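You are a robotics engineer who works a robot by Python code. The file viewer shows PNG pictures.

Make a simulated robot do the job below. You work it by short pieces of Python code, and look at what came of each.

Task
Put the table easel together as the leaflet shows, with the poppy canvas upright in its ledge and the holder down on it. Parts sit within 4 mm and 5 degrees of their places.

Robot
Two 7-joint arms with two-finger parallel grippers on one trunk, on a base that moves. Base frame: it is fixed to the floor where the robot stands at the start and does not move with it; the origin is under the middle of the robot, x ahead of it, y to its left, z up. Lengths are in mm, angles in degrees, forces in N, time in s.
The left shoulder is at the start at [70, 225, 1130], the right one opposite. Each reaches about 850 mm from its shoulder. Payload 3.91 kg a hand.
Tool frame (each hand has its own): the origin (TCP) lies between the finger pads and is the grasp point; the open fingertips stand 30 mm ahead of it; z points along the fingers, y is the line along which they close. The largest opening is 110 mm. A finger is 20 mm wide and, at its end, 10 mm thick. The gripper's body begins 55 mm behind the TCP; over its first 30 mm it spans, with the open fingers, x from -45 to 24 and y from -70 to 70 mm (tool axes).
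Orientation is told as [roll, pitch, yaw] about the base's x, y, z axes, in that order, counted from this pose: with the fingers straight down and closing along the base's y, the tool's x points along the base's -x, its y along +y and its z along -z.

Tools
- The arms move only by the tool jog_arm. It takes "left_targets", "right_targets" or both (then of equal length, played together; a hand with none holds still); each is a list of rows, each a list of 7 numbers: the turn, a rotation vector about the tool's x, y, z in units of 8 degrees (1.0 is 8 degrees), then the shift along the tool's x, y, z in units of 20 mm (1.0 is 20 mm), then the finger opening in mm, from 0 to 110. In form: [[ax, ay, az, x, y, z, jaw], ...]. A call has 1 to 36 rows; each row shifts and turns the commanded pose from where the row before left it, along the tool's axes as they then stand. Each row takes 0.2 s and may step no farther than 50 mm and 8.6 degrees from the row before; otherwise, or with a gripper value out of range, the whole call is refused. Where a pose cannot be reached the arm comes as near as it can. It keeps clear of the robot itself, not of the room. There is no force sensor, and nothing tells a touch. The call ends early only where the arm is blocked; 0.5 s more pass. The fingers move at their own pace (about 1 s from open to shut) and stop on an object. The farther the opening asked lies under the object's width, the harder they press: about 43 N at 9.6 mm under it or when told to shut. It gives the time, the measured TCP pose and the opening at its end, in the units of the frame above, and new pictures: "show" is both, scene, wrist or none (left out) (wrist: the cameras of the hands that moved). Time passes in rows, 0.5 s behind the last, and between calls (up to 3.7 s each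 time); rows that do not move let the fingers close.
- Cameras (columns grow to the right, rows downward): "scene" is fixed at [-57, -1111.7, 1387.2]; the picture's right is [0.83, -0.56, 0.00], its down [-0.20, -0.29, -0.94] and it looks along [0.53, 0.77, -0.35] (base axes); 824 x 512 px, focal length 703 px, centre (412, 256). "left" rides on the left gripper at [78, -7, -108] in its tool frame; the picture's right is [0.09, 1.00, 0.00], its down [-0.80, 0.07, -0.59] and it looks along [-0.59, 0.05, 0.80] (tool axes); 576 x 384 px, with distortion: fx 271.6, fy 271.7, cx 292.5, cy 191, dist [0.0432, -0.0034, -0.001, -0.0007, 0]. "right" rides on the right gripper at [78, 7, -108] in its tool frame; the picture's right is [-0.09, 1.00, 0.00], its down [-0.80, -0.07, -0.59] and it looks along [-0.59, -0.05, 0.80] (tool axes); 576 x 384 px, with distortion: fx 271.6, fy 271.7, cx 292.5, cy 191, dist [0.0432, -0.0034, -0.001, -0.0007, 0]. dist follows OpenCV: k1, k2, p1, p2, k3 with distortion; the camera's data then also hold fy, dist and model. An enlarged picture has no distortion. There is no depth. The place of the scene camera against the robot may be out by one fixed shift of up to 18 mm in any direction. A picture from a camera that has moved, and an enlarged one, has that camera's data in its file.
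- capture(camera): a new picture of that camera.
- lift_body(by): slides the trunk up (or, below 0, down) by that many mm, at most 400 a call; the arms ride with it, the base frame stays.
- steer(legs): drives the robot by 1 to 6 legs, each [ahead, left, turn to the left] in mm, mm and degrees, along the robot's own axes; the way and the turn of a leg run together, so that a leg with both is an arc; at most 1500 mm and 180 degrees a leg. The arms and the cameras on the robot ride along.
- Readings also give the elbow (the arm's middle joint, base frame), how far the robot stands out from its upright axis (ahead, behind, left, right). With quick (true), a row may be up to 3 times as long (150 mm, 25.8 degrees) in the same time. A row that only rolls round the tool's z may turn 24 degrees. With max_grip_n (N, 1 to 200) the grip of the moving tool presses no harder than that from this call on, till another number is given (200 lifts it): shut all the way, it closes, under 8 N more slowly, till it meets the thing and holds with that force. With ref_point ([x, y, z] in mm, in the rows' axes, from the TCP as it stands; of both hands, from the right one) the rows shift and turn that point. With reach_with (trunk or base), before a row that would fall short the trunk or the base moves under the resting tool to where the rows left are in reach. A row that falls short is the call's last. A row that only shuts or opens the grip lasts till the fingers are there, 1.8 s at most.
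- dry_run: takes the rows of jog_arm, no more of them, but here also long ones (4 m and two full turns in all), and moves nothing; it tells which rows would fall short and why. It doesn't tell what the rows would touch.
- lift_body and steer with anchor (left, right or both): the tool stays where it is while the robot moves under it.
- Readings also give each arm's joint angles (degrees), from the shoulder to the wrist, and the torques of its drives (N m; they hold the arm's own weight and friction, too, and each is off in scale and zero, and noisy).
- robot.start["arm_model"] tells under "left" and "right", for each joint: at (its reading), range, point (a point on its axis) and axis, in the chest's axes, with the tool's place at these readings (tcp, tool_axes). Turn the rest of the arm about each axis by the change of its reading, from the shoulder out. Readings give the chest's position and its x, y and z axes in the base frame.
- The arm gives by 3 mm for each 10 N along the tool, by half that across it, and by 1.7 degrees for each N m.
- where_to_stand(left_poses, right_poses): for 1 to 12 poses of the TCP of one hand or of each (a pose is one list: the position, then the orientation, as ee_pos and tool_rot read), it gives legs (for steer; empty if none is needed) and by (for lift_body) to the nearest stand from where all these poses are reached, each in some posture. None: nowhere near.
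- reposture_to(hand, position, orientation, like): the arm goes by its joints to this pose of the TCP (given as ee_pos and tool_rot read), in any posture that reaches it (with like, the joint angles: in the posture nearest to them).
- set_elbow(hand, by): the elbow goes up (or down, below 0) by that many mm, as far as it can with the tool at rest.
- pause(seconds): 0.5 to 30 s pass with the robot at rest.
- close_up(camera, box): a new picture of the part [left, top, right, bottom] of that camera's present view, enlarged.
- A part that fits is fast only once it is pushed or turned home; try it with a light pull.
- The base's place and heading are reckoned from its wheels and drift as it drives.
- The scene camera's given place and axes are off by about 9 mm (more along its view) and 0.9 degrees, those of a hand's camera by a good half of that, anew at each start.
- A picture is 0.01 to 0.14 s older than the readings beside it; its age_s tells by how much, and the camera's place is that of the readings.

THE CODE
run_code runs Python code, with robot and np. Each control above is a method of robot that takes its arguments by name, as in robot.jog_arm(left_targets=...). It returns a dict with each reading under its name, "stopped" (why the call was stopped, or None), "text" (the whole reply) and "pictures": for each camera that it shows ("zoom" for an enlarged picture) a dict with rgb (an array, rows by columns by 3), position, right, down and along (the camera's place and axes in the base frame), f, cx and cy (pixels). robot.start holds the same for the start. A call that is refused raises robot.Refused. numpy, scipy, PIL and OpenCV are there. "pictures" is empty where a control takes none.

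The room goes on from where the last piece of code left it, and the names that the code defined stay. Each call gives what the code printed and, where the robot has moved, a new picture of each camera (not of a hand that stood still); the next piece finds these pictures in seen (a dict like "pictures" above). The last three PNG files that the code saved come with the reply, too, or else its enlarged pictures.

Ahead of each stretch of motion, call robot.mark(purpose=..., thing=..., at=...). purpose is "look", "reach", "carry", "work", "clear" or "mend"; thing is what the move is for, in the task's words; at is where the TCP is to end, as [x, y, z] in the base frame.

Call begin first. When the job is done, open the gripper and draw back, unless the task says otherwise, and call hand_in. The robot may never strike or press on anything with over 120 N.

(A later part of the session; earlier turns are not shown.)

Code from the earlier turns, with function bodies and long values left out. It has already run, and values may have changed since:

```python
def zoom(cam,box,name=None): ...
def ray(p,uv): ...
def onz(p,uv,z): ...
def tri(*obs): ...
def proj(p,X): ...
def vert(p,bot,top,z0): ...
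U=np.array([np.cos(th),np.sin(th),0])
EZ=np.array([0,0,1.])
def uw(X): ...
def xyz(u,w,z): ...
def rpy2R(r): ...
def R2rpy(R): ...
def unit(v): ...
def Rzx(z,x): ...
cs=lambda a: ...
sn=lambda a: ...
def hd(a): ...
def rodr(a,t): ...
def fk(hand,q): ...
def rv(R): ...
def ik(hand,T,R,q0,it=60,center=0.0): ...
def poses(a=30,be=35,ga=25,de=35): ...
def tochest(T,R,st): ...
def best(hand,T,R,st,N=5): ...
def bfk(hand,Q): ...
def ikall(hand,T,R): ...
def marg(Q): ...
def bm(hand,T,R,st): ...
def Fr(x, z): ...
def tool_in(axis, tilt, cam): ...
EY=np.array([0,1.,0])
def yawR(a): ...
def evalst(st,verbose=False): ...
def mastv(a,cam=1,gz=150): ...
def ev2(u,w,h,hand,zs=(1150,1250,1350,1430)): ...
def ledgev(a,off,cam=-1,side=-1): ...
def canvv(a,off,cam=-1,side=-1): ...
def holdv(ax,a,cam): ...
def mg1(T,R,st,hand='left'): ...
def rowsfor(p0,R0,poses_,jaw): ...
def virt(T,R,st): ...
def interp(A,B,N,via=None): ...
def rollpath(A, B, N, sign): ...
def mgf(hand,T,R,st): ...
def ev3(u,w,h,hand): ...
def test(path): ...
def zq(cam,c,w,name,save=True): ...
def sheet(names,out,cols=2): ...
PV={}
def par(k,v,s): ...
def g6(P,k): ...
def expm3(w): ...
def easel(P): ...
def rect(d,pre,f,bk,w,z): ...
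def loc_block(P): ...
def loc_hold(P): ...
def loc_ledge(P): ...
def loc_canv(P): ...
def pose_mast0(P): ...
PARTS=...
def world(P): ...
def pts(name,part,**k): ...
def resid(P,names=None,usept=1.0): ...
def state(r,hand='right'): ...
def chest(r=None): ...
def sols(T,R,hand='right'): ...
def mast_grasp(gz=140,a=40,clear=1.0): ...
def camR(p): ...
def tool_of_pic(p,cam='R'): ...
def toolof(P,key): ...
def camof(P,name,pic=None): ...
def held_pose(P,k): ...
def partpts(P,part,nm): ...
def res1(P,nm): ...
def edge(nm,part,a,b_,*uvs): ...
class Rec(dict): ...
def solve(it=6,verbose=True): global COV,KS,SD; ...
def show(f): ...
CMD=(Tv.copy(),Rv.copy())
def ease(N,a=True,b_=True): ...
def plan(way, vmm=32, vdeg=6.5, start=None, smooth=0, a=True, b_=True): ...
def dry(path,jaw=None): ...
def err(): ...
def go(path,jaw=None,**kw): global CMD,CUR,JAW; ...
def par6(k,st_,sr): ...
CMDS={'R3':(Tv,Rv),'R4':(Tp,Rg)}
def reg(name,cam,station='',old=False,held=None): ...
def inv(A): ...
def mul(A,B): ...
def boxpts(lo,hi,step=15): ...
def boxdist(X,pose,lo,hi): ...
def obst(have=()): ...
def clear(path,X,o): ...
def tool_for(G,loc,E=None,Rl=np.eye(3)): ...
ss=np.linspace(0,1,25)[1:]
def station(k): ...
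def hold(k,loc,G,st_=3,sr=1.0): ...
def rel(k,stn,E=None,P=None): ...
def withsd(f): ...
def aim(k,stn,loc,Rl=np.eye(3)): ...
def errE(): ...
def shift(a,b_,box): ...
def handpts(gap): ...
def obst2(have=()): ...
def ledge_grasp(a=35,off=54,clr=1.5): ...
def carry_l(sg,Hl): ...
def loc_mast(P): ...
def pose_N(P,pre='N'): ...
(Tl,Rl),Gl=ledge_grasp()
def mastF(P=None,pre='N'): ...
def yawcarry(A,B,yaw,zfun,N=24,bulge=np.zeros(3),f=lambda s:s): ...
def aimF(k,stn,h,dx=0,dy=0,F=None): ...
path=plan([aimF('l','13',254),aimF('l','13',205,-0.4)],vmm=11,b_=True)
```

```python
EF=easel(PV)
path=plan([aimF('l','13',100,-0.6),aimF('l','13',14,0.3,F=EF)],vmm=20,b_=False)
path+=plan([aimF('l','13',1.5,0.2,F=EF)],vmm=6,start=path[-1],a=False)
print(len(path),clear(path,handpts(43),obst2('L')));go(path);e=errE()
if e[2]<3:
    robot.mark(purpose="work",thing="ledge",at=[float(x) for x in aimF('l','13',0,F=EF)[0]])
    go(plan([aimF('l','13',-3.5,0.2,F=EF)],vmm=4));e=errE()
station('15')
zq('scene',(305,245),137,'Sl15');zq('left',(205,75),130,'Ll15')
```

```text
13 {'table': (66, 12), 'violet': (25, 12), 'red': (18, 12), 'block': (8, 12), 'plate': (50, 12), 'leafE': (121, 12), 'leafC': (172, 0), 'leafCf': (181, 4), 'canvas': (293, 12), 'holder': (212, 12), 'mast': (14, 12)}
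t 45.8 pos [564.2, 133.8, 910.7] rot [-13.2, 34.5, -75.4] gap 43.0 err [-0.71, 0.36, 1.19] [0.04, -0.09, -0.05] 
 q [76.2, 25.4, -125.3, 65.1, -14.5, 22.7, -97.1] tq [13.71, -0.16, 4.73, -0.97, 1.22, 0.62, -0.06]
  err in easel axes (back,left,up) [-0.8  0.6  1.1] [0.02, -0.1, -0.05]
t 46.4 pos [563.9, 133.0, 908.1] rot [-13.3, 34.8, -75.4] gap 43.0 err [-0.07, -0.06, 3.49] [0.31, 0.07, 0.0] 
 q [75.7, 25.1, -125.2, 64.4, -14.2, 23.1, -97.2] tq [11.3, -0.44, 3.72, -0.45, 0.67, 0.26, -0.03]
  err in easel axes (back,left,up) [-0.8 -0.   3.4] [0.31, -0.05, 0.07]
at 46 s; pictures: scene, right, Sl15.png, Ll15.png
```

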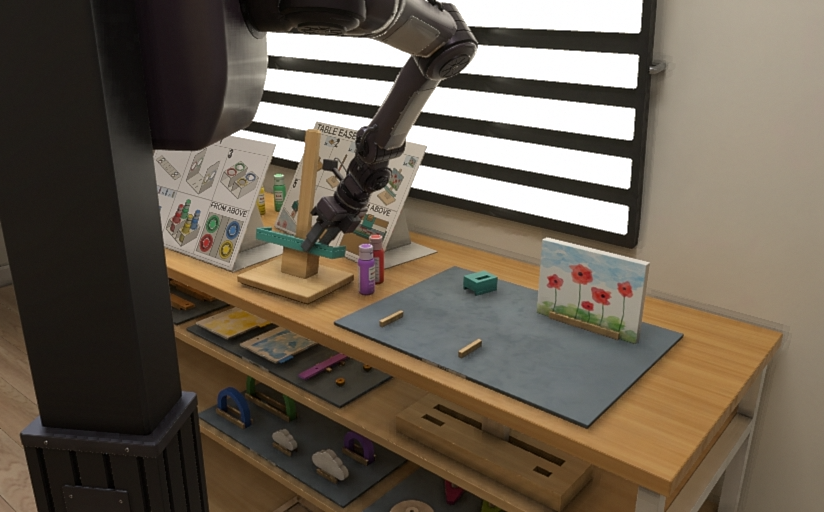

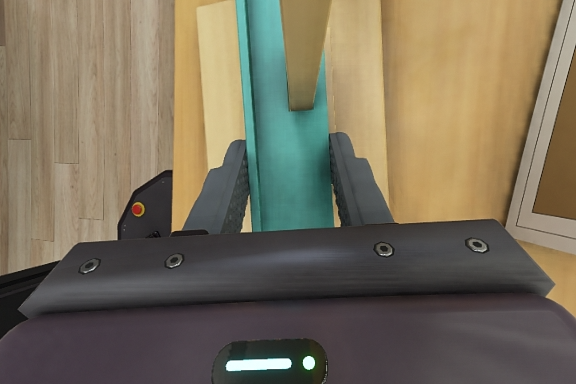

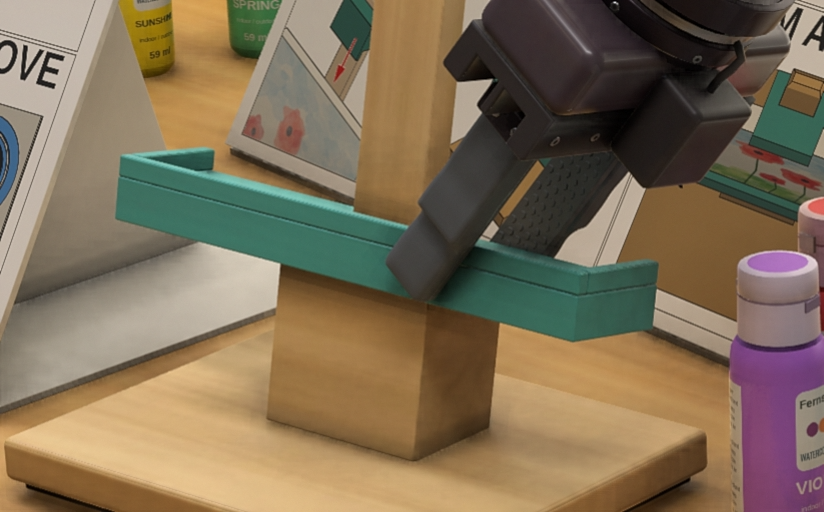

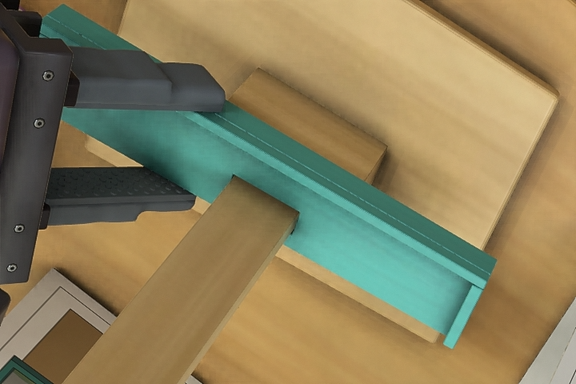

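```python
def obst3(have='L'):
    o=obst2(have);o['mast']=(mastF(),(-6,-16,0),(6,16,250));o['ledgeE']=(easel(PV),(-29.5,-107,0),(14,107,22.5));return o
def canv_grasp(a=18,off=52,cam=-1):
    Rt=tool_in(-EY,a,cam);g=np.array([0,-off,PV['CH']-1]);return mul(PARTS['C'][0](PV),(g,Rt)),inv((g,Rt))
for a_,cam_,off_ in((10,-1,52),(18,-1,52),(25,-1,52),(18,1,62)):
    (Tc,Rc),Gc=canv_grasp(a_,off_,cam_)
    Q=sols(Tc,Rc);j=marg(Q).argmax();print(a_,cam_,Q[j].round(),marg(Q)[j].round())
    out=(CMD[0]-CMD[1][:,2]*55+EZ*5,CMD[1]);pre=(Tc+EZ*45,Rc)
    seg=rollpath(out,pre,24,0 if cam_==-1 else 1);seg=[(T+EZ*(55*np.sin(np.pi*s_**0.8)),R) for (T,R),s_ in zip(seg,ss)]
    path=plan([out]+seg,vmm=36,vdeg=8,smooth=8)
    Hc=tool_for(Gc,(-15,0,40));upc=(Tc+EZ*50,Rc)
    c2=plan([upc,(Hc[0]*0.45+Tc*0.55+EZ*85-U*45,interp((Tc,Rc),Hc,2)[0][1]),(Hc[0]+EZ*15-EF[1][:,0]*25,Hc[1]),Hc,tool_for(Gc,(-15,0,12))],start=(Tc,Rc),smooth=20)
    print(len(path),robot.dry_run(right_targets=rowsfor(*CMD,path[1::2]+[pre,(Tc,Rc)]+c2[::2]+c2[-1:],40))['text'])
    print(clear(path[2:],handpts(58),obst3()));print(clear(c2[-6:],handpts(30),obst3('LC')))
```

```text
10 -1 [  77.   65. -126.   40.  -47.   40. -158.] 14.0
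19 every row is in reach
{'table': (119, 0), 'violet': (40, 1), 'red': (40, 0), 'block': (81, 0), 'plate': (103, 0), 'leafE': (136, 0), 'leafC': (222, 0), 'leafCf': (230, 0), 'canvas': (19, 14), 'holder': (159, 7), 'mast': (62, 0), 'ledgeE': (36, 0)}
{'table': (191, 5), 'violet': (118, 5), 'red': (113, 5), 'block': (130, 5), 'plate': (175, 5), 'leafE': (155, 5), 'leafC': (137, 5), 'leafCf': (192, 5), 'holder': (292, 0), 'mast': (20, 5), 'ledgeE': (106, 5)}
18 -1 [  75.   66. -129.   37.  -37.   52. -153.] 18.0
19 every row is in reach
{'table': (119, 0), 'violet': (40, 1), 'red': (40, 0), 'block': (81, 0), 'plate': (103, 0), 'leafE': (136, 0), 'leafC': (222, 0), 'leafCf': (230, 0), 'canvas': (19, 14), 'holder': (160, 7), 'mast': (61, 0), 'ledgeE': (36, 0)}
{'table': (191, 5), 'violet': (121, 5), 'red': (115, 5), 'block': (129, 5), 'plate': (175, 5), 'leafE': (154, 5), 'leafC': (155, 5), 'leafCf': (188, 5), 'holder': (294, 0), 'mast': (17, 4), 'ledgeE': (105, 5)}
25 -1 [  67.   64. -123.   29.  -33.   61. -153.] 19.0
19 every row is in reach
{'table': (119, 0), 'violet': (40, 1), 'red': (40, 0), 'block': (81, 0), 'plate': (103, 0), 'leafE': (136, 0), 'leafC': (222, 0), 'leafCf': (230, 0), 'canvas': (19, 14), 'holder': (160, 7), 'mast': (61, 0), 'ledgeE': (36, 0)}
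{'table': (191, 5), 'violet': (123, 5), 'red': (117, 5), 'block': (129, 5), 'plate': (175, 5), 'leafE': (153, 5), 'leafC': (171, 5), 'leafCf': (185, 5), 'holder': (296, 0), 'mast': (14, 4), 'ledgeE': (105, 5)}
18 1 [  67.   62. -117.   26.  -48.   53.   15.] 24.0
26 every row is in reach
{'table': (115, 0), 'violet': (33, 1), 'red': (36, 1), 'block': (77, 0), 'plate': (99, 0), 'leafE': (135, 0), 'leafC': (220, 0), 'leafCf': (228, 0), 'canvas': (21, 21), 'holder': (157, 9), 'mast': (60, 0), 'ledgeE': (33, 0)}
{'table': (191, 5), 'violet': (115, 5), 'red': (110, 5), 'block': (131, 5), 'plate': (175, 5), 'leafE': (154, 5), 'leafC': (184, 5), 'leafCf': (198, 5), 'holder': (289, 0), 'mast': (23, 4), 'ledgeE': (105, 5)}
at 46 s; pictures: scene
```

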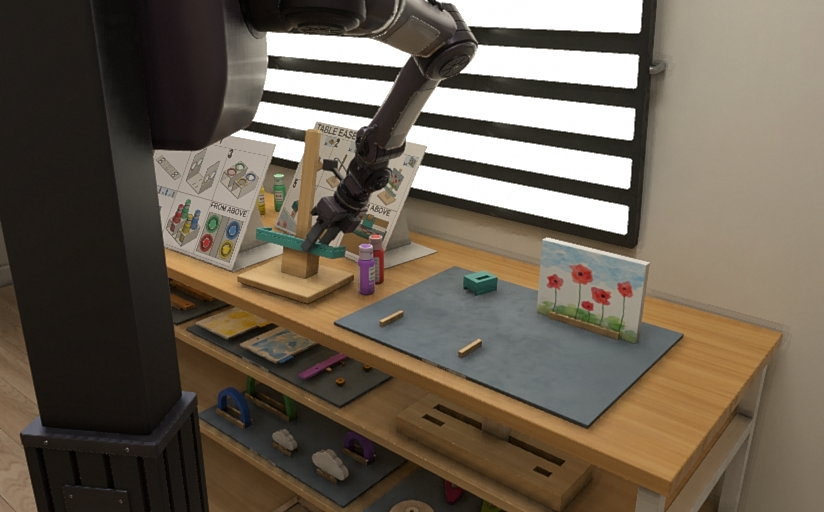

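```python
(Tc,Rc),Gc=canv_grasp(18,52,-1)
robot.mark(purpose="clear",thing="ledge",at=[float(x) for x in out[0]])
go([aimF('l','13',-0.8,0.2,F=EF),aimF('l','13',-0.8,0.2,F=EF)],[43-10,60])
out=(CMD[0]-CMD[1][:,2]*55+EZ*8,CMD[1]);pre=(Tc+EZ*45,Rc)
seg=rollpath(out,pre,24,0);seg=[(T+EZ*(55*np.sin(np.pi*s_**0.8)),R) for (T,R),s_ in zip(seg,ss)]
path=plan([out]+seg,vmm=38,vdeg=8,smooth=8)
robot.mark(purpose="reach",thing="poppy canvas",at=[float(x) for x in Tc])
go(path,[60]*5+[42]*(len(path)-5));station('16')
zq('right',(290,110),200,'Rc16');zq('scene',(302,248),137,'Sl16');zq('left',(198,78),130,'Ll16')
```

```text
t 47.3 pos [562.9, 133.0, 906.9] rot [-13.5, 34.8, -75.3] gap 59.9 err [-1.58, -0.27, -0.36] [0.27, 0.23, 0.22] 
 q [75.7, 25.3, -125.2, 64.6, -14.1, 23.0, -97.3] tq [13.61, 0.18, 4.45, -1.14, 1.03, 0.31, -0.03]
t 51.9 pos [892.3, -368.0, 1000.1] rot [-0.3, 18.3, -74.1] gap 42.0 err [1.22, 1.31, -0.77] [0.28, 0.11, 0.21] 
 q [84.8, 70.4, -128.3, 42.4, -50.1, 46.7, -162.1] tq [8.28, 1.82, 2.61, -5.21, 0.16, 0.34, 0.0]
at 52 s; pictures: scene, right, Rc16.png, Sl16.png, Ll16.png
```

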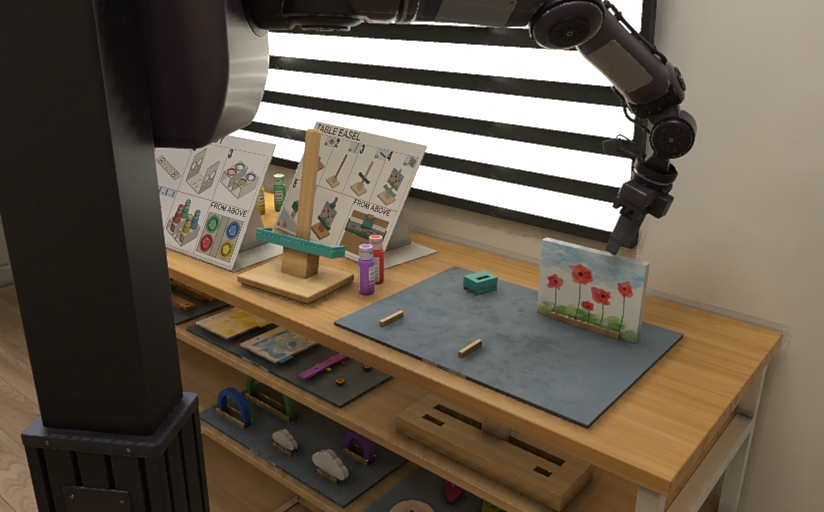

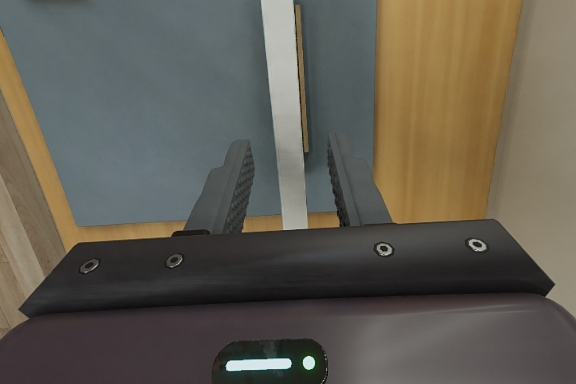

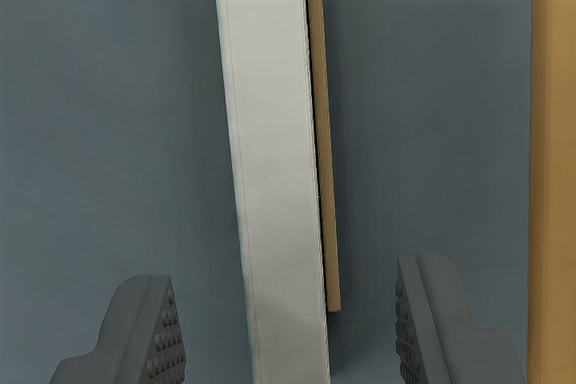

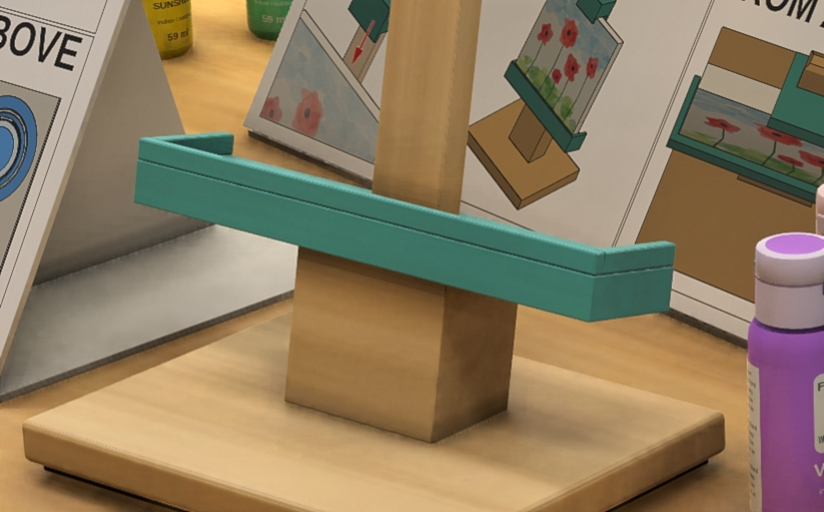

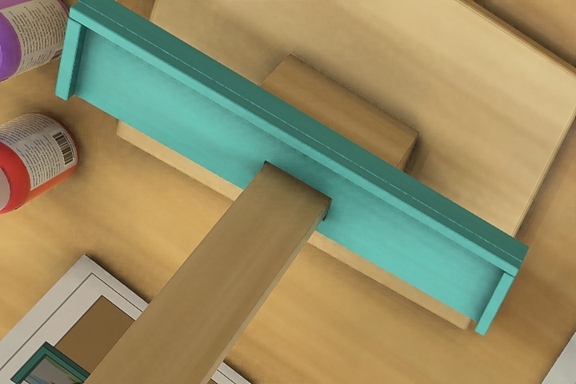

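```python
def on_easel(k,t0,st_=2,sr=2):
    par6('e'+k+'_',st_,sr)
    def f(P):
        t,w=g6(P,'e'+k+'_');return mul(easel(P),(np.array(t0,float)+t,expm3(w)))
    return f
PARTS['K']=(on_easel('K',(0,0,0)),loc_ledge)
reg('Sl16','S');reg('Ll16','L','16');reg('Rc16','R','16')
pts('Sl16','K',bFL=(135,201),lFL=(139,138),bFR=(589,321),lFR=(599,252),bBR=(669,311),lBR=(675,243),tFL=(138,158),tFR=(596,274))
pts('Sl16','B',bFL=(285,400),bFR=(433,442),bBR=(508,409))
pts('Ll16','K',bFL=(528,246),lFL=(519,268),lBL=(485,335),lBR=(55,96),lFR=(70,9),iBL=(475,329),iBR=(67,100));pts('Ll16','B',bFR=(291,54),bFL=(418,131))
edge('Ll16','N','tFR','bFR',(265,163),(86,380))
edge('Rc16','C','tFL','tFR',(216,2),(235,192),(253,380));edge('Rc16','C','tBL','tBR',(306,2),(318,192),(330,380));pts('Rc16','F',Ap=(170,275),Bp=(398,257))
solve();show(lambda k:k[0] in 'C' or k.startswith('eK') or k.startswith('stR16') or k in('LT','LW','LF'))
(Tc2,Rc2),Gc=canv_grasp(18,52,-1);print(Tc2-Tc,toolof(PV,'R16')[0]-CMD[0])
```

```text
rms 1.02 [(4.2, 'Rcanv2', 'C.bFR'), (4.1, 'Rhold2', 'M.bFR'), (3.6, 'Rhold3', 'H.bBR'), (3.5, 'Rhold4', 'H.fFR'), (2.9, 'Sbase', 'B.sBR'), (2.9, 'Rl11b', 'F.Bm'), (2.8, 'Rmast4', 'F.Bp')]
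LW=212.80(0.27) LF=29.05(0.10) LT=4.25(0.14) Cx=876.45(0.47) Cy=-319.39(0.35) Ch=15.81(0.11) CW=199.01(0.31) CH=148.44(0.32) CT=16.55(0.19) Ct=0.07(0.17) eK_0=0.15(0.36) eK_1=0.35(0.26) eK_2=0.71(0.27) eK_3=-0.07(0.10) eK_4=1.11(0.47) eK_5=0.02(0.16) stR16_0=-0.05(0.45) stR16_1=0.09(0.34) stR16_2=0.15(0.45) stR16_3=-0.00(0.10) stR16_4=-0.01(0.10) stR16_5=-0.00(0.09)
[-0.3 -0.1  0.3] [ 0.8  0.7 -0.8]
at 52 s; pictures: none, as the robot has not moved
```

```python
(Tc,Rc),Gc=canv_grasp(18,52,-1)
go(plan([(Tc-np.array([0.7,0.6,-0.5]),Rc)],vmm=20),32)
go([CMD],8);station('17')
zq('scene',(597,285),170,'Sc17')
```

```text
t 52.9 pos [891.5, -367.3, 956.8] rot [-0.3, 18.0, -74.2] gap 31.7 err [1.42, 2.68, 0.12] [-0.06, 0.21, 0.08] 
 q [73.5, 66.8, -124.9, 37.9, -40.4, 49.1, -156.4] tq [8.56, 4.36, 2.31, -5.59, 0.18, 0.32, -0.07]
t 53.6 pos [891.8, -368.8, 955.2] rot [-0.3, 18.0, -74.2] gap 16.4 err [1.72, 1.18, -1.48] [-0.06, 0.21, 0.08] 
 q [73.3, 66.5, -125.0, 37.4, -40.3, 49.4, -156.3] tq [8.5, 4.17, 2.04, -5.48, 0.25, 0.4, 0.02]
at 54 s; pictures: scene, right, Sc17.png
```

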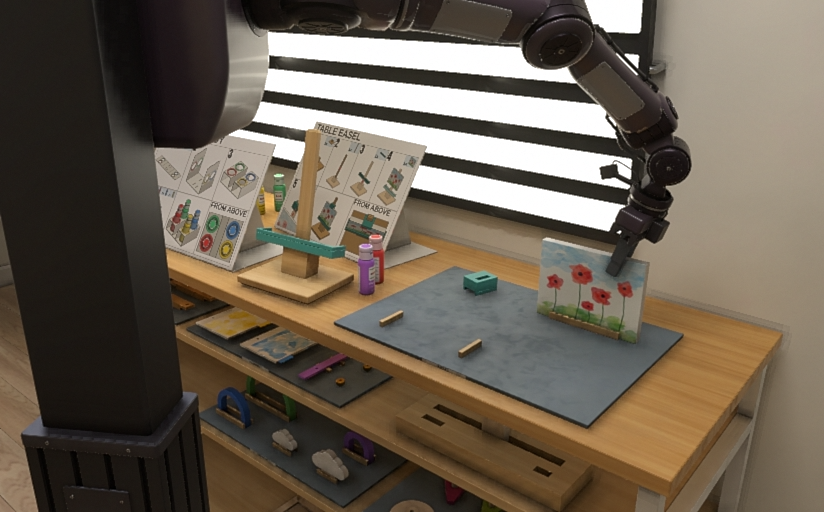

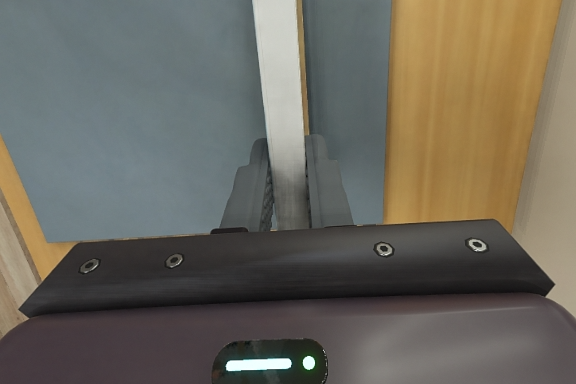

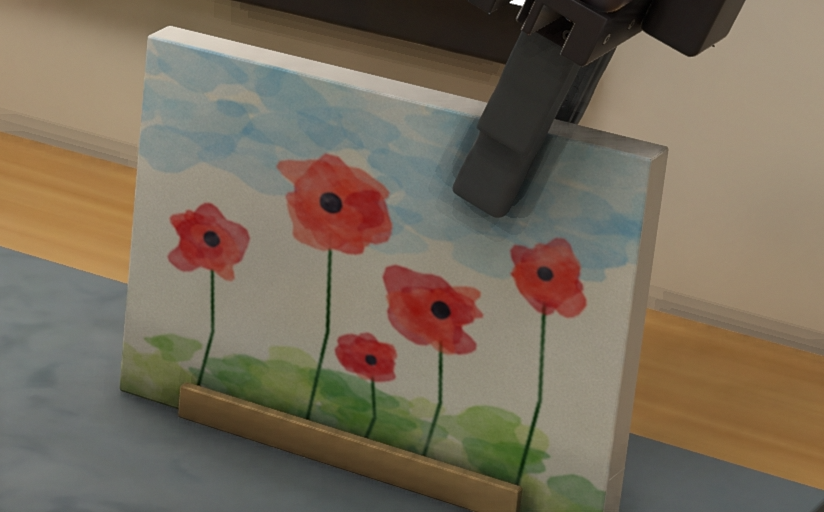

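```python
hold('c',loc_canv,Gc,1.5,0.8)
Hc=tool_for(Gc,(-20,0,35));u1=(CMD[0]+EZ*45,CMD[1])
W1=(Hc[0]*0.42+Tc*0.58+EZ*72-U*22,interp((Tc,Rc),Hc,2)[0][1])
W2=tool_for(Gc,(-52,-150,62));W3=tool_for(Gc,(-42,-30,48))
path=plan([u1,W1,W2,W3,Hc],vmm=34,smooth=16)
Xc=boxpts((-8.5,-100,0),(8.5,100,150),8)@Gc[1].T+Gc[0]
print(len(path),dry(path+[tool_for(Gc,(-15,0,10))]));print(clear(path[2:-2],Xc,obst3('LC')));print(clear(path,handpts(17),obst3('LC')))
print(np.array([uw(mul(p_,Gc)[0]) for p_ in path]).round(1))
```

```text
21 every row is in reach
{'table': (55, 0), 'violet': (25, 9), 'red': (49, 9), 'block': (48, 16), 'plate': (104, 16), 'leafE': (178, 8), 'leafC': (81, 16), 'leafCf': (91, 16), 'holder': (60, 3), 'mast': (25, 16), 'ledgeE': (24, 16)}
{'table': (129, 0), 'violet': (139, 19), 'red': (137, 20), 'block': (152, 20), 'plate': (200, 20), 'leafE': (163, 20), 'leafC': (167, 20), 'leafCf': (191, 20), 'holder': (208, 7), 'mast': (17, 20), 'ledgeE': (128, 20)}
[[ 758.4 -542.3  821.3]
 [ 756.9 -538.4  846.6]
 [ 744.6 -511.1  863.2]
 [ 730.8 -480.   872.2]
 [ 717.  -448.9  881.3]
 [ 703.2 -417.7  890.3]
 [ 689.4 -386.6  899.4]
 [ 675.6 -355.6  908.5]
 [ 661.8 -324.5  917.6]
 [ 646.9 -293.3  925. ]
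 [ 630.1 -262.2  929.3]
 [ 613.2 -231.2  933.1]
 [ 596.2 -200.2  937.1]
 [ 579.3 -169.2  941. ]
 [ 562.7 -138.1  944.9]
 [ 553.1 -104.9  944.7]
 [ 550.9  -70.8  940.4]
 [ 549.1  -36.6  935.9]
 [ 550.1   -2.8  929.3]
 [ 558.    19.7  919.5]
 [ 562.7   29.6  914.2]]
at 54 s; pictures: scene
```

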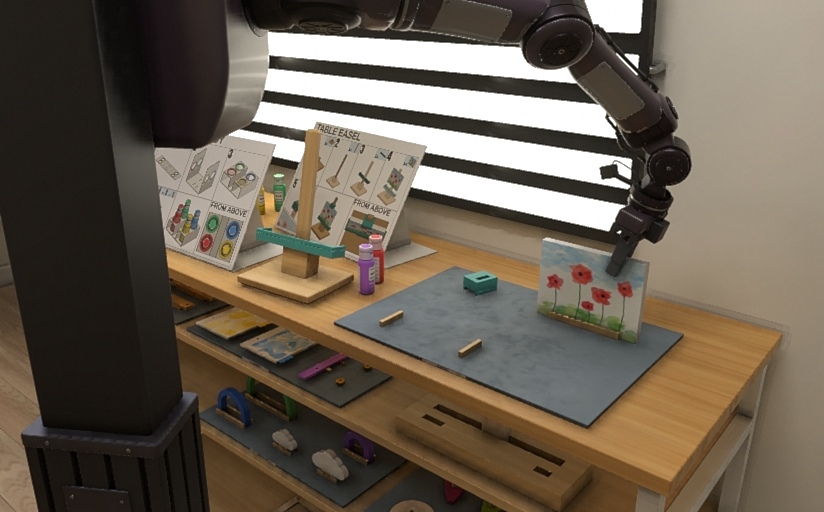

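```python
W1=(W1[0]+EZ*18,W1[1]);W2=tool_for(Gc,(-52,-150,72));W3=tool_for(Gc,(-42,-30,52));u1=(CMD[0]+EZ*52,CMD[1])
path=plan([u1,W1,W2,W3,Hc],vmm=34,smooth=16)
print(clear(path[2:-2],Xc,obst3('LC')))
robot.mark(purpose="carry",thing="poppy canvas",at=[float(x) for x in tool_for(Gc,(-14.5,0,15.5))[0]])
go(path);station('18')
zq('scene',(300,205),170,'Sc18');zq('left',(190,85),170,'Lc18')
```

```text
{'table': (61, 0), 'violet': (39, 9), 'red': (58, 9), 'block': (51, 16), 'plate': (107, 16), 'leafE': (184, 8), 'leafC': (80, 16), 'leafCf': (90, 16), 'holder': (69, 3), 'mast': (25, 16), 'ledgeE': (28, 16)}
t 58.9 pos [583.2, 143.5, 1058.7] rot [-12.3, 17.6, -71.8] gap 16.5 err [1.74, 1.71, 0.1] [-0.01, -0.0, 0.08] 
 q [90.9, 23.6, -109.6, 67.3, -57.6, 24.0, -102.8] tq [14.83, 0.71, 5.6, -1.43, 0.69, 0.43, 0.06]
at 59 s; pictures: scene, right, Sc18.png, Lc18.png
```

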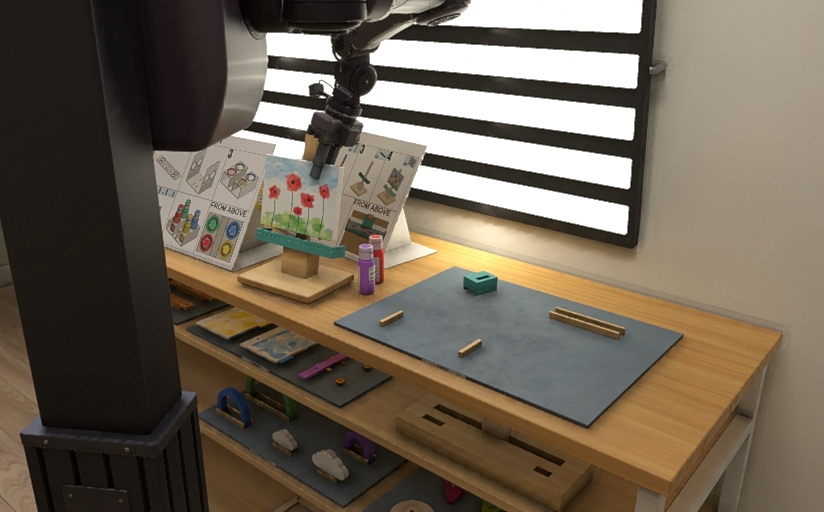

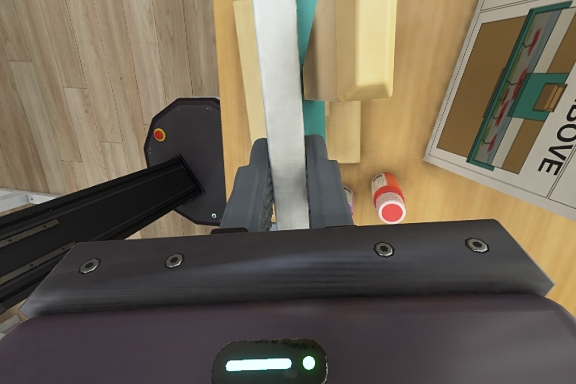

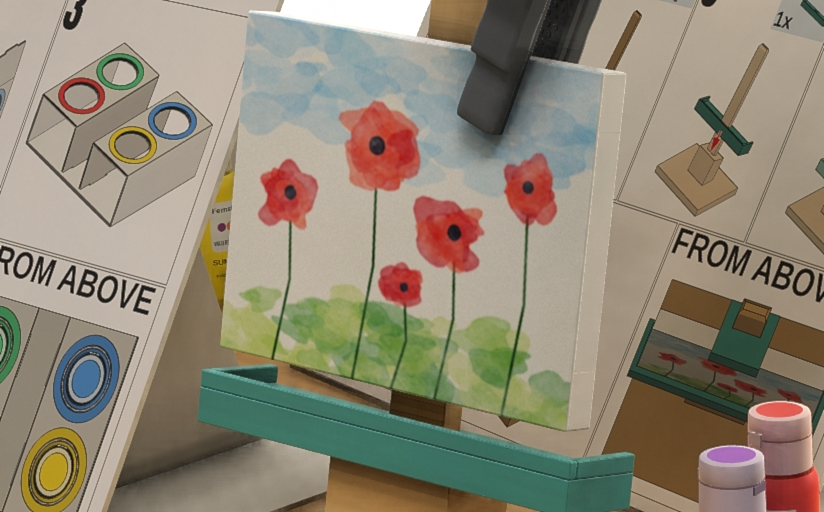

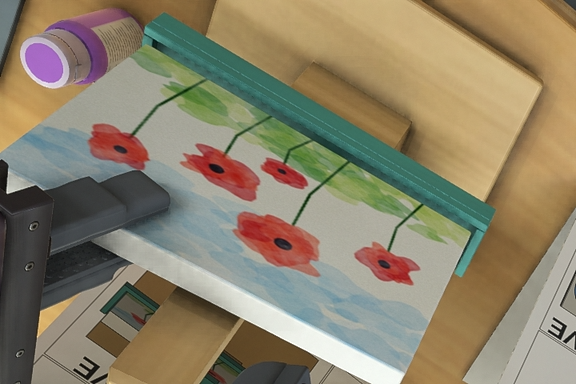

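```python
zq('right',(325,62),180,'Rc18');zq('left',(240,100),96,'Lc18b',False);zq('left',(158,48),96,'Lc18c',False);sheet(['Lc18b','Lc18c'],'a1',1)
```

```text
at 59 s; pictures: Rc18.png, a1.png
```

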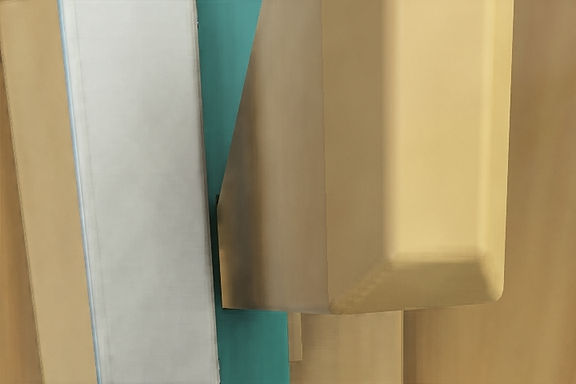

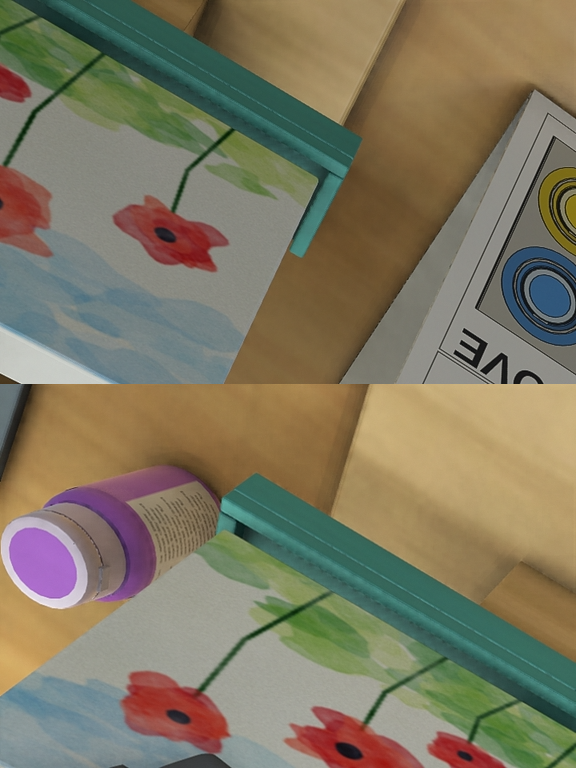

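```python
reg('Rc18','R','18');reg('Sc18','S',held='18')
for n_ in('Lc18','Lc18b','Lc18c'):reg(n_,'L','18',held='18')
pts('Sc18','c',tFL=(249,11),tFR=(603,70),tBR=(627,73),bFL=(220,346),bFR=(567,431),bBR=(589,427))
pts('Sc18','K',lFL=(202,368),bFL=(198,420),lFR=(574,461),lBR=(635,454))
pts('Lc18b','c',bFL=(319,179));pts('Lc18b','K',bFL=(362,138),lFL=(350,166),lBL=(301,259));edge('Lc18b','c','bFL','bFR',(104,53));edge('Lc18b','c','tFL','tFR',(2,325),(108,382))
pts('Lc18c','c',bFR=(222,146));pts('Lc18c','K',bFR=(258,89),lFR=(222,114));edge('Lc18c','c','bFR','tFR',(2,312))
pts('Lc18','c',tFL=(403,374))
edge('Rc18','c','tFL','tFR',(57,2),(77,192),(97,381));edge('Rc18','c','tBL','tBR',(196,2),(208,192),(220,381));edge('Rc18','K','tBL','tBR',(288,316),(290,381))
par('Prx',0,0.7);par('Pry',0.5,0.7);par('Prz',0,0.7)
PARTS['P']=(lambda P:pose_N(P,'P'),loc_mast)
pts('Rc18','P',tFR=(328,312),tBR=(504,301));edge('Rc18','P','tFL','tFR',(321,2));edge('Rc18','P','tBL','tBR',(514,2))
solve();show(lambda k:k[0] in 'P' or k.startswith('gc') or k.startswith('stR18') or k in('CT','CW','CH','MT'))
withsd(lambda P:rel('c','18',E=PARTS['K'][0](P),P=P))
```

```text
rms 1.02 [(4.4, 'Rcanv2', 'C.bFR'), (4.1, 'Rhold2', 'M.bFR'), (3.6, 'Rhold3', 'H.bBR'), (3.5, 'Rhold4', 'H.fFR'), (2.9, 'Rl11b', 'F.Bm'), (2.9, 'Sbase', 'B.sBR'), (2.9, 'Lc18b', 'K.lFL')]
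CW=198.79(0.26) CH=148.54(0.26) CT=16.50(0.11) MT=11.70(0.09) gc_0=-0.14(0.36) gc_1=-0.93(0.60) gc_2=0.89(0.55) gc_3=-0.07(0.14) gc_4=0.12(0.14) gc_5=-0.00(0.13) stR18_0=-0.03(0.43) stR18_1=0.41(0.33) stR18_2=-0.05(0.39) stR18_3=-0.01(0.09) stR18_4=-0.01(0.10) stR18_5=0.01(0.09) Prx=0.13(0.12) Pry=0.72(0.16) Prz=-0.11(0.25)
[-18.69, -0.77, 35.01, -0.06, -0.58, -0.0] +- [0.36, 0.25, 0.28, 0.12, 0.39, 0.14]
at 59 s; pictures: none, as the robot has not moved
```

```python
KF=mul(PARTS['K'][0](PV),(np.array([0,0,PV['LH']]),rodr(EY,np.radians(-0.4))))
path=plan([aimF('c','18',13,-15.3,F=KF),aimF('c','18',-1.5,-15.1,F=KF)],vmm=5.5)
print(len(path));go(path);e=errE();station('19')
zq('scene',(300,215),170,'Sc19');zq('left',(190,85),170,'Lc19');zq('right',(325,62),180,'Rc19')
```

```text
5
t 60.3 pos [583.3, 142.7, 1039.6] rot [-12.4, 17.7, -72.1] gap 16.5 err [2.63, 0.58, 2.66] [0.06, -0.07, -0.18] 
 q [88.8, 22.7, -110.3, 65.3, -55.9, 23.9, -103.6] tq [13.75, -0.25, 4.19, -0.78, 0.33, 0.42, -0.07]
  err in easel axes (back,left,up) [ 2.1 -0.4  3.1] [0.07, -0.09, -0.17]
at 60 s; pictures: scene, right, Sc19.png, Lc19.png, Rc19.png
```

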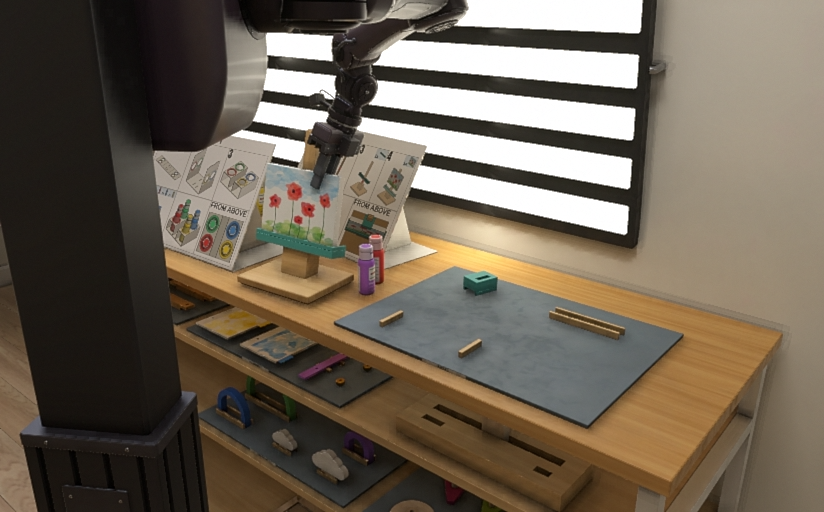

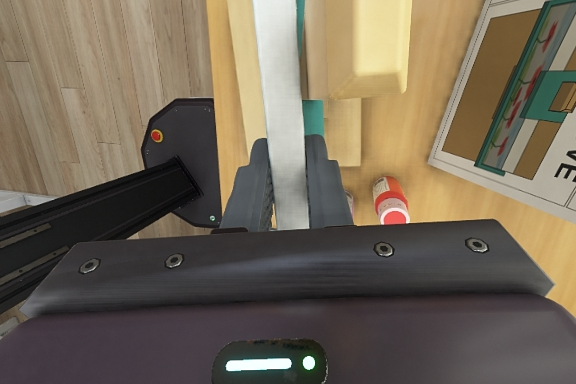

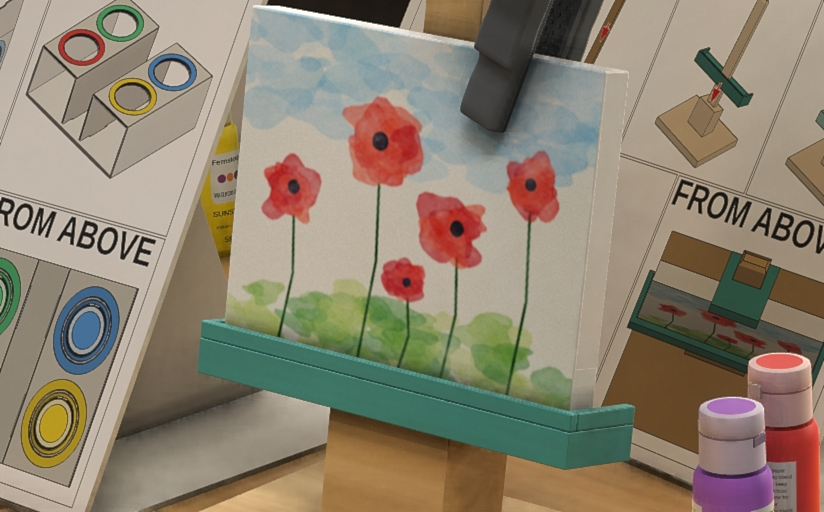

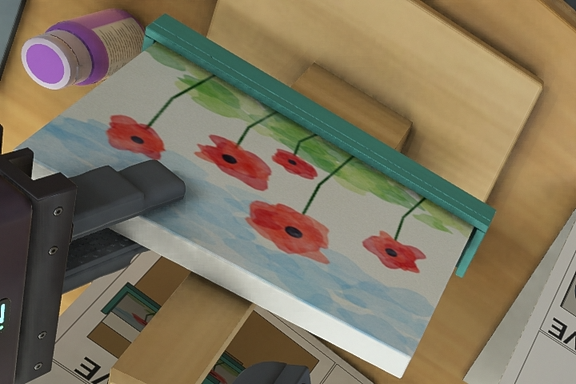

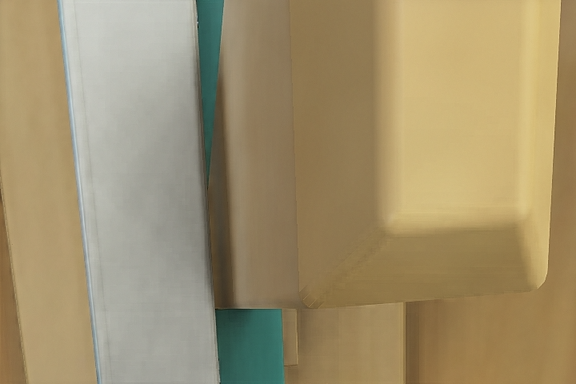

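```python
def obst4(have='LC'):
    o=obst3(have);o['canvE']=(easel(PV),(-23,-100,15),(-4,100,165));o['rack']=(PARTS['C'][0](PV),(-16,-72,0),(16,72,12));return o
def hold_grasp(a=35,off=20,clr=4):
    Rt=tool_in(-EY,a,-1);g=np.array([(PV['HB']-PV['HF'])/2,-off,clr+30*cs(a)+10*sn(a)])
    return mul(PARTS['H'][0](PV),(g,Rt)),inv((g,Rt))
(Th,Rh),Gh=hold_grasp();print(Th,R2rpy(Rh))
print(clear([tool_for(Gh,(0,0,h),E=mastF(pre='P')) for h in(260,230,200,175,157)],handpts(43),obst4('LCH')))
relax=aimF('c','18',0.5,-15.1,F=KF)
out=(relax[0]-relax[1][:,2]*52,relax[1]);pre=(Th+EZ*45,Rh)
Hh=tool_for(Gh,(0,0,260),E=mastF(pre='P'))
for sg in(0,):
    seg=rollpath(out,pre,24,sg);o2=[]
    for (T,R),s_ in zip(seg,ss):
        T=T.copy();T[2]=out[0][2]+(pre[0][2]-out[0][2])*s_**2.2+18*np.sin(np.pi*s_);o2.append((T,R))
    path=plan([out]+o2,vmm=36,vdeg=8,smooth=8,start=relax)
    uph=(Th+EZ*60,Rh);top=(Hh[0]+EZ*20,Hh[1])
    sg2=yawcarry(uph,top,111.6,lambda s_:uph[0][2]+(top[0][2]+6-uph[0][2])*(1-(1-min(1,s_/0.8))**1.6)-6*s_**6)
    c2=plan([uph]+sg2+[Hh],start=(Th,Rh),vmm=36,vdeg=7.5,smooth=8)
    print(len(path),len(c2),robot.dry_run(right_targets=rowsfor(*CMD,path[1::2]+[pre,(Th,Rh)]+c2[::2]+[Hh,tool_for(Gh,(0,0,150))],40))['text'])
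    print(clear(path[2:],handpts(50),obst4()));print(clear(c2[2:],handpts(43),obst4('LCH')))
    Xh=boxpts((-29.5,-28,0),(14,28,30),7)@Gh[1].T+Gh[0];print(clear(c2[2:-2],Xh,obst4('LCH')))
```

```text
[801.7 -78.9 843.1] [   0.    35.  -179.7]
{'table': (220, 4), 'violet': (172, 4), 'red': (157, 4), 'block': (161, 4), 'plate': (204, 4), 'leafE': (148, 4), 'leafC': (138, 2), 'leafCf': (152, 4), 'mast': (7, 2), 'ledgeE': (138, 4), 'canvE': (4, 4), 'rack': (492, 4)}
18 19 every row is in reach
{'table': (50, 15), 'violet': (85, 13), 'red': (89, 14), 'block': (190, 0), 'plate': (178, 15), 'leafE': (146, 9), 'leafC': (207, 0), 'leafCf': (225, 0), 'holder': (19, 15), 'mast': (49, 0), 'ledgeE': (154, 12), 'canvE': (23, 1), 'rack': (147, 15)}
{'table': (81, 0), 'violet': (93, 0), 'red': (94, 0), 'block': (231, 1), 'plate': (190, 0), 'leafE': (140, 4), 'leafC': (152, 16), 'leafCf': (201, 16), 'mast': (16, 16), 'ledgeE': (161, 1), 'canvE': (98, 8), 'rack': (170, 0)}
{'table': (77, 0), 'violet': (128, 3), 'red': (118, 3), 'block': (255, 4), 'plate': (217, 2), 'leafE': (120, 5), 'leafC': (148, 14), 'leafCf': (203, 14), 'mast': (32, 14), 'ledgeE': (190, 4), 'canvE': (100, 8), 'rack': (170, 0)}
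at 60 s; pictures: scene
```

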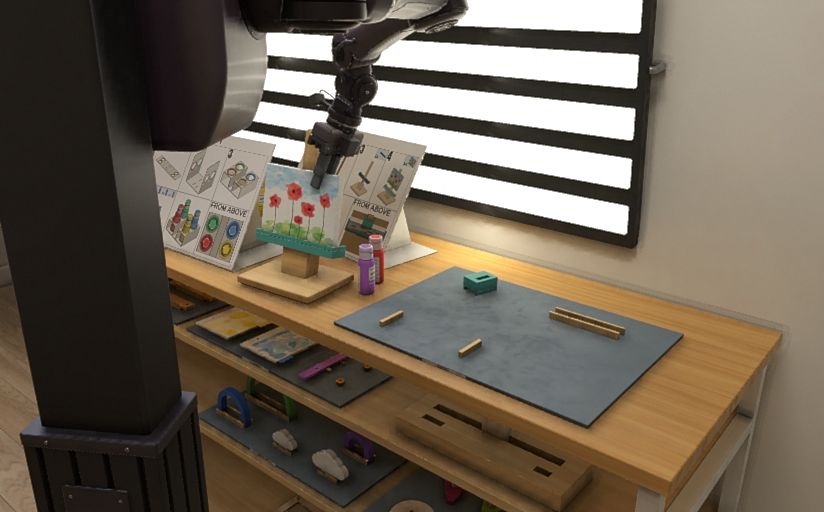

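```python
robot.mark(purpose="clear",thing="poppy canvas",at=[float(x) for x in out[0]])
go([relax,relax],[8,40])
robot.mark(purpose="reach",thing="holder",at=[float(x) for x in Th])
go(path,[40]*3+[62]*(len(path)-3));station('20')
zq('right',(292,150),130,'Rh20');zq('scene',(303,200),210,'Sc20');zq('left',(180,110),190,'Lc20')
```

```text
t 61.2 pos [582.3, 142.9, 1038.6] rot [-12.8, 17.6, -72.0] gap 40.5 err [1.25, 0.62, -0.3] [-0.15, 0.26, 0.04] 
 q [88.7, 22.7, -110.3, 65.3, -56.0, 24.0, -103.6] tq [14.89, 0.68, 5.26, -0.89, 0.61, 0.31, -0.03]
t 65.8 pos [802.7, -78.7, 888.6] rot [0.1, 34.6, -179.3] gap 62.6 err [0.97, 0.22, 0.54] [-0.09, 0.4, 0.33] 
 q [69.2, 42.5, -113.9, 68.8, -40.1, -35.4, -16.2] tq [12.34, 2.75, 3.87, -0.66, 0.25, -0.66, 0.03]
at 66 s; pictures: scene, right, Rh20.png, Sc20.png, Lc20.png
```

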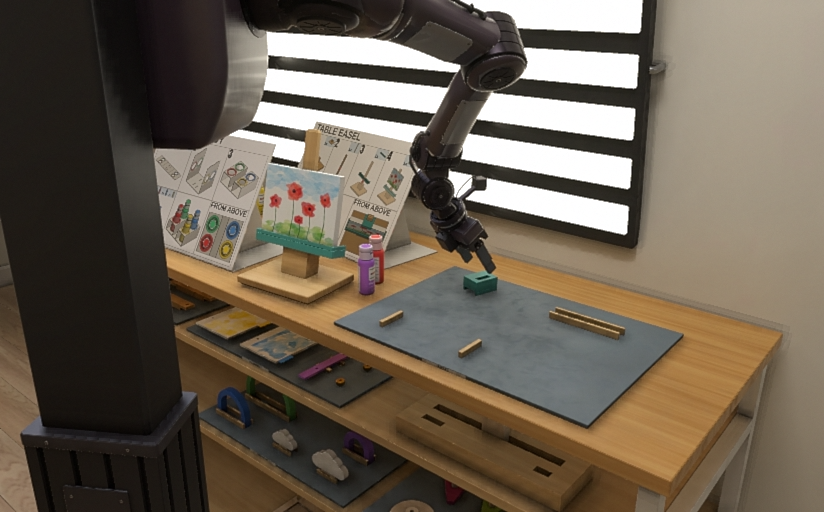

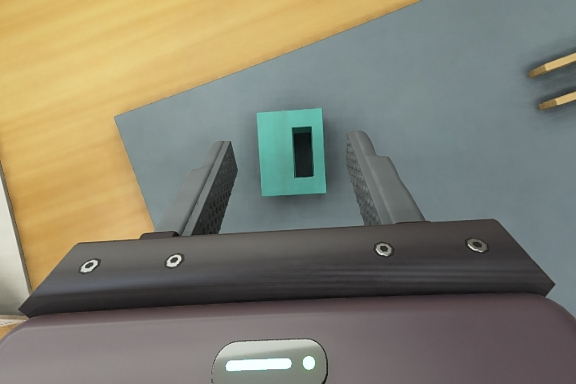

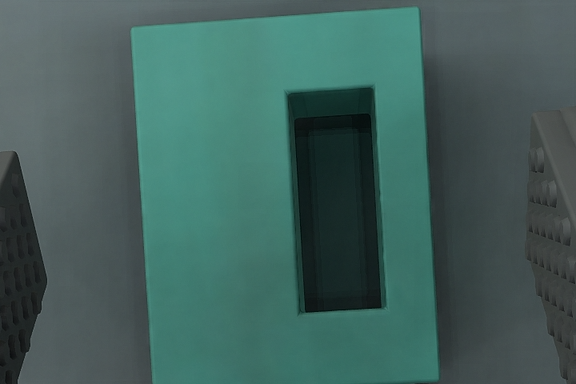

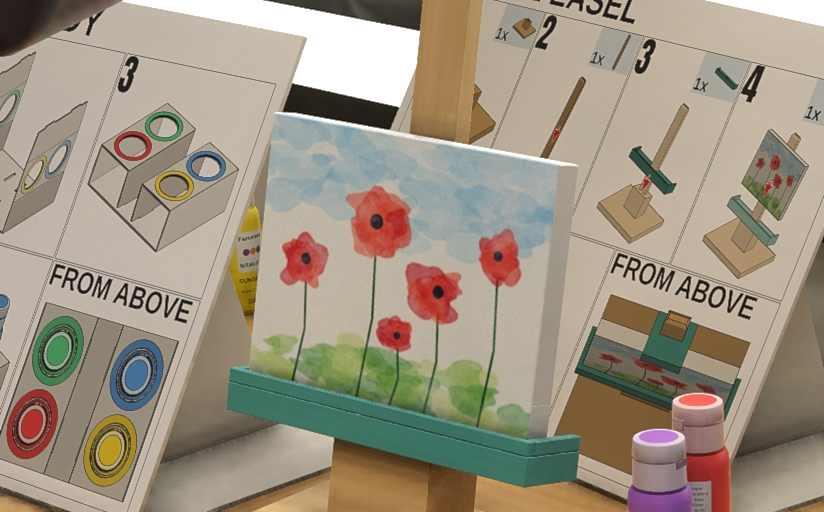

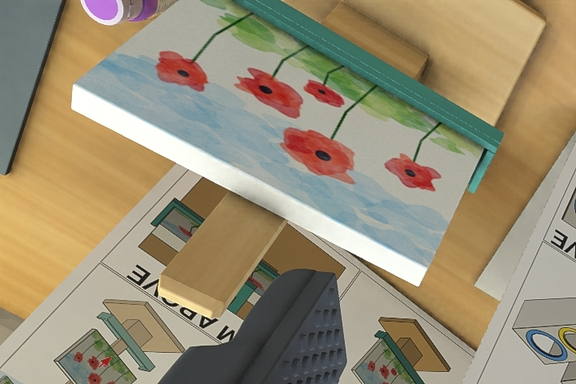

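```python
reg('Rh20','R','20');reg('Sc20','S');reg('Lc20','L','20')
pts('Rh20','H',tFL=(131,28),tBL=(419,6),sFL=(286,93),sBL=(374,85),sBR=(386,308),sFR=(299,315),uFL=(295,118),uBL=(371,112));edge('Rh20','H','tFL','tFR',(152,380));edge('Rh20','H','tBL','tBR',(439,376));pts('Rh20','F',Ap=(16,152),Am=(48,282),Bp=(532,112))
PARTS['D']=(on_easel('D',(-14.5,0,15.5),3,2),loc_canv)
pts('Sc20','D',tFL=(275,113),tFR=(558,163),tBR=(578,165));edge('Sc20','D','tFL','bFL',(251,368));edge('Sc20','D','tFR','bFR',(528,436));edge('Sc20','D','tBR','bBR',(547,436))
pts('Lc20','D',tFR=(73,84),tBR=(70,110),tFL=(428,267),tBL=(418,287));edge('Lc20','D','tFR','bFR',(178,2));edge('Lc20','D','tFL','bFL',(486,150))
solve();show(lambda k:k[0] in 'H' or k.startswith('eD') or k.startswith('stR20'))
withsd(lambda P:mul(inv(easel(P)),mul(PARTS['D'][0](P),(np.array([0,0,P['CH']]),np.eye(3))))[0])
(Th2,Rh2),Gh=hold_grasp();off=toolof(PV,'R20')[0]-CMD[0];print(Th2-Th,off)
assert np.linalg.norm(Th2-Th)<3
Th,Rh=Th2,Rh2
go(plan([(Th-off*0.8,Rh)],vmm=20),56);go([CMD],0);station('21')
zq('right',(292,140),150,'Rh21')
```

```text
rms 1.03 [(4.5, 'Rcanv2', 'C.bFR'), (4.1, 'Rhold2', 'M.bFR'), (3.8, 'Rhold3', 'H.bBR'), (3.5, 'Rhold4', 'H.fFR'), (3.2, 'Rl11b', 'F.Bm'), (2.9, 'Sbase', 'B.sBR'), (2.9, 'Rh20', 'H.uFL')]
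Hb=58.12(0.18) Hx=821.67(0.28) Hy=-86.52(0.25) Hh=-89.76(0.10) HW=54.90(0.14) HF=29.05(0.10) HB=13.71(0.09) HH=29.28(0.11) HhW=32.97(0.13) HhD=13.13(0.11) HL=7.86(0.14) stR20_0=0.32(0.30) stR20_1=0.09(0.26) stR20_2=-0.07(0.36) stR20_3=0.05(0.09) stR20_4=0.02(0.10) stR20_5=-0.04(0.09) eD_0=0.20(1.01) eD_1=-1.15(0.78) eD_2=1.61(0.45) eD_3=-0.12(0.17) eD_4=0.93(0.35) eD_5=-0.30(0.23)
[-11.89, -0.84, 165.61] +- [0.96, 0.72, 0.42]
[-0.1 -0.  -0.1] [ 0.7 -0.5  0.6]
t 67.0 pos [801.2, -78.0, 841.0] rot [0.1, 34.6, -179.8] gap 56.3 err [0.1, 0.56, -1.46] [-0.08, 0.4, -0.09] 
 q [63.2, 36.7, -114.5, 58.6, -34.4, -32.9, -17.7] tq [12.51, 2.97, 3.2, -0.82, 0.42, -0.69, 0.04]
t 68.3 pos [800.9, -78.5, 841.3] rot [0.1, 35.1, -179.8] gap 42.8 err [-0.2, 0.06, -1.16] [-0.08, -0.1, -0.09] 
 q [63.2, 36.7, -114.5, 58.9, -34.3, -33.4, -17.6] tq [11.73, 2.48, 3.11, -0.69, 0.34, -0.42, -0.01]
at 68 s; pictures: scene, right, Rh21.png
```

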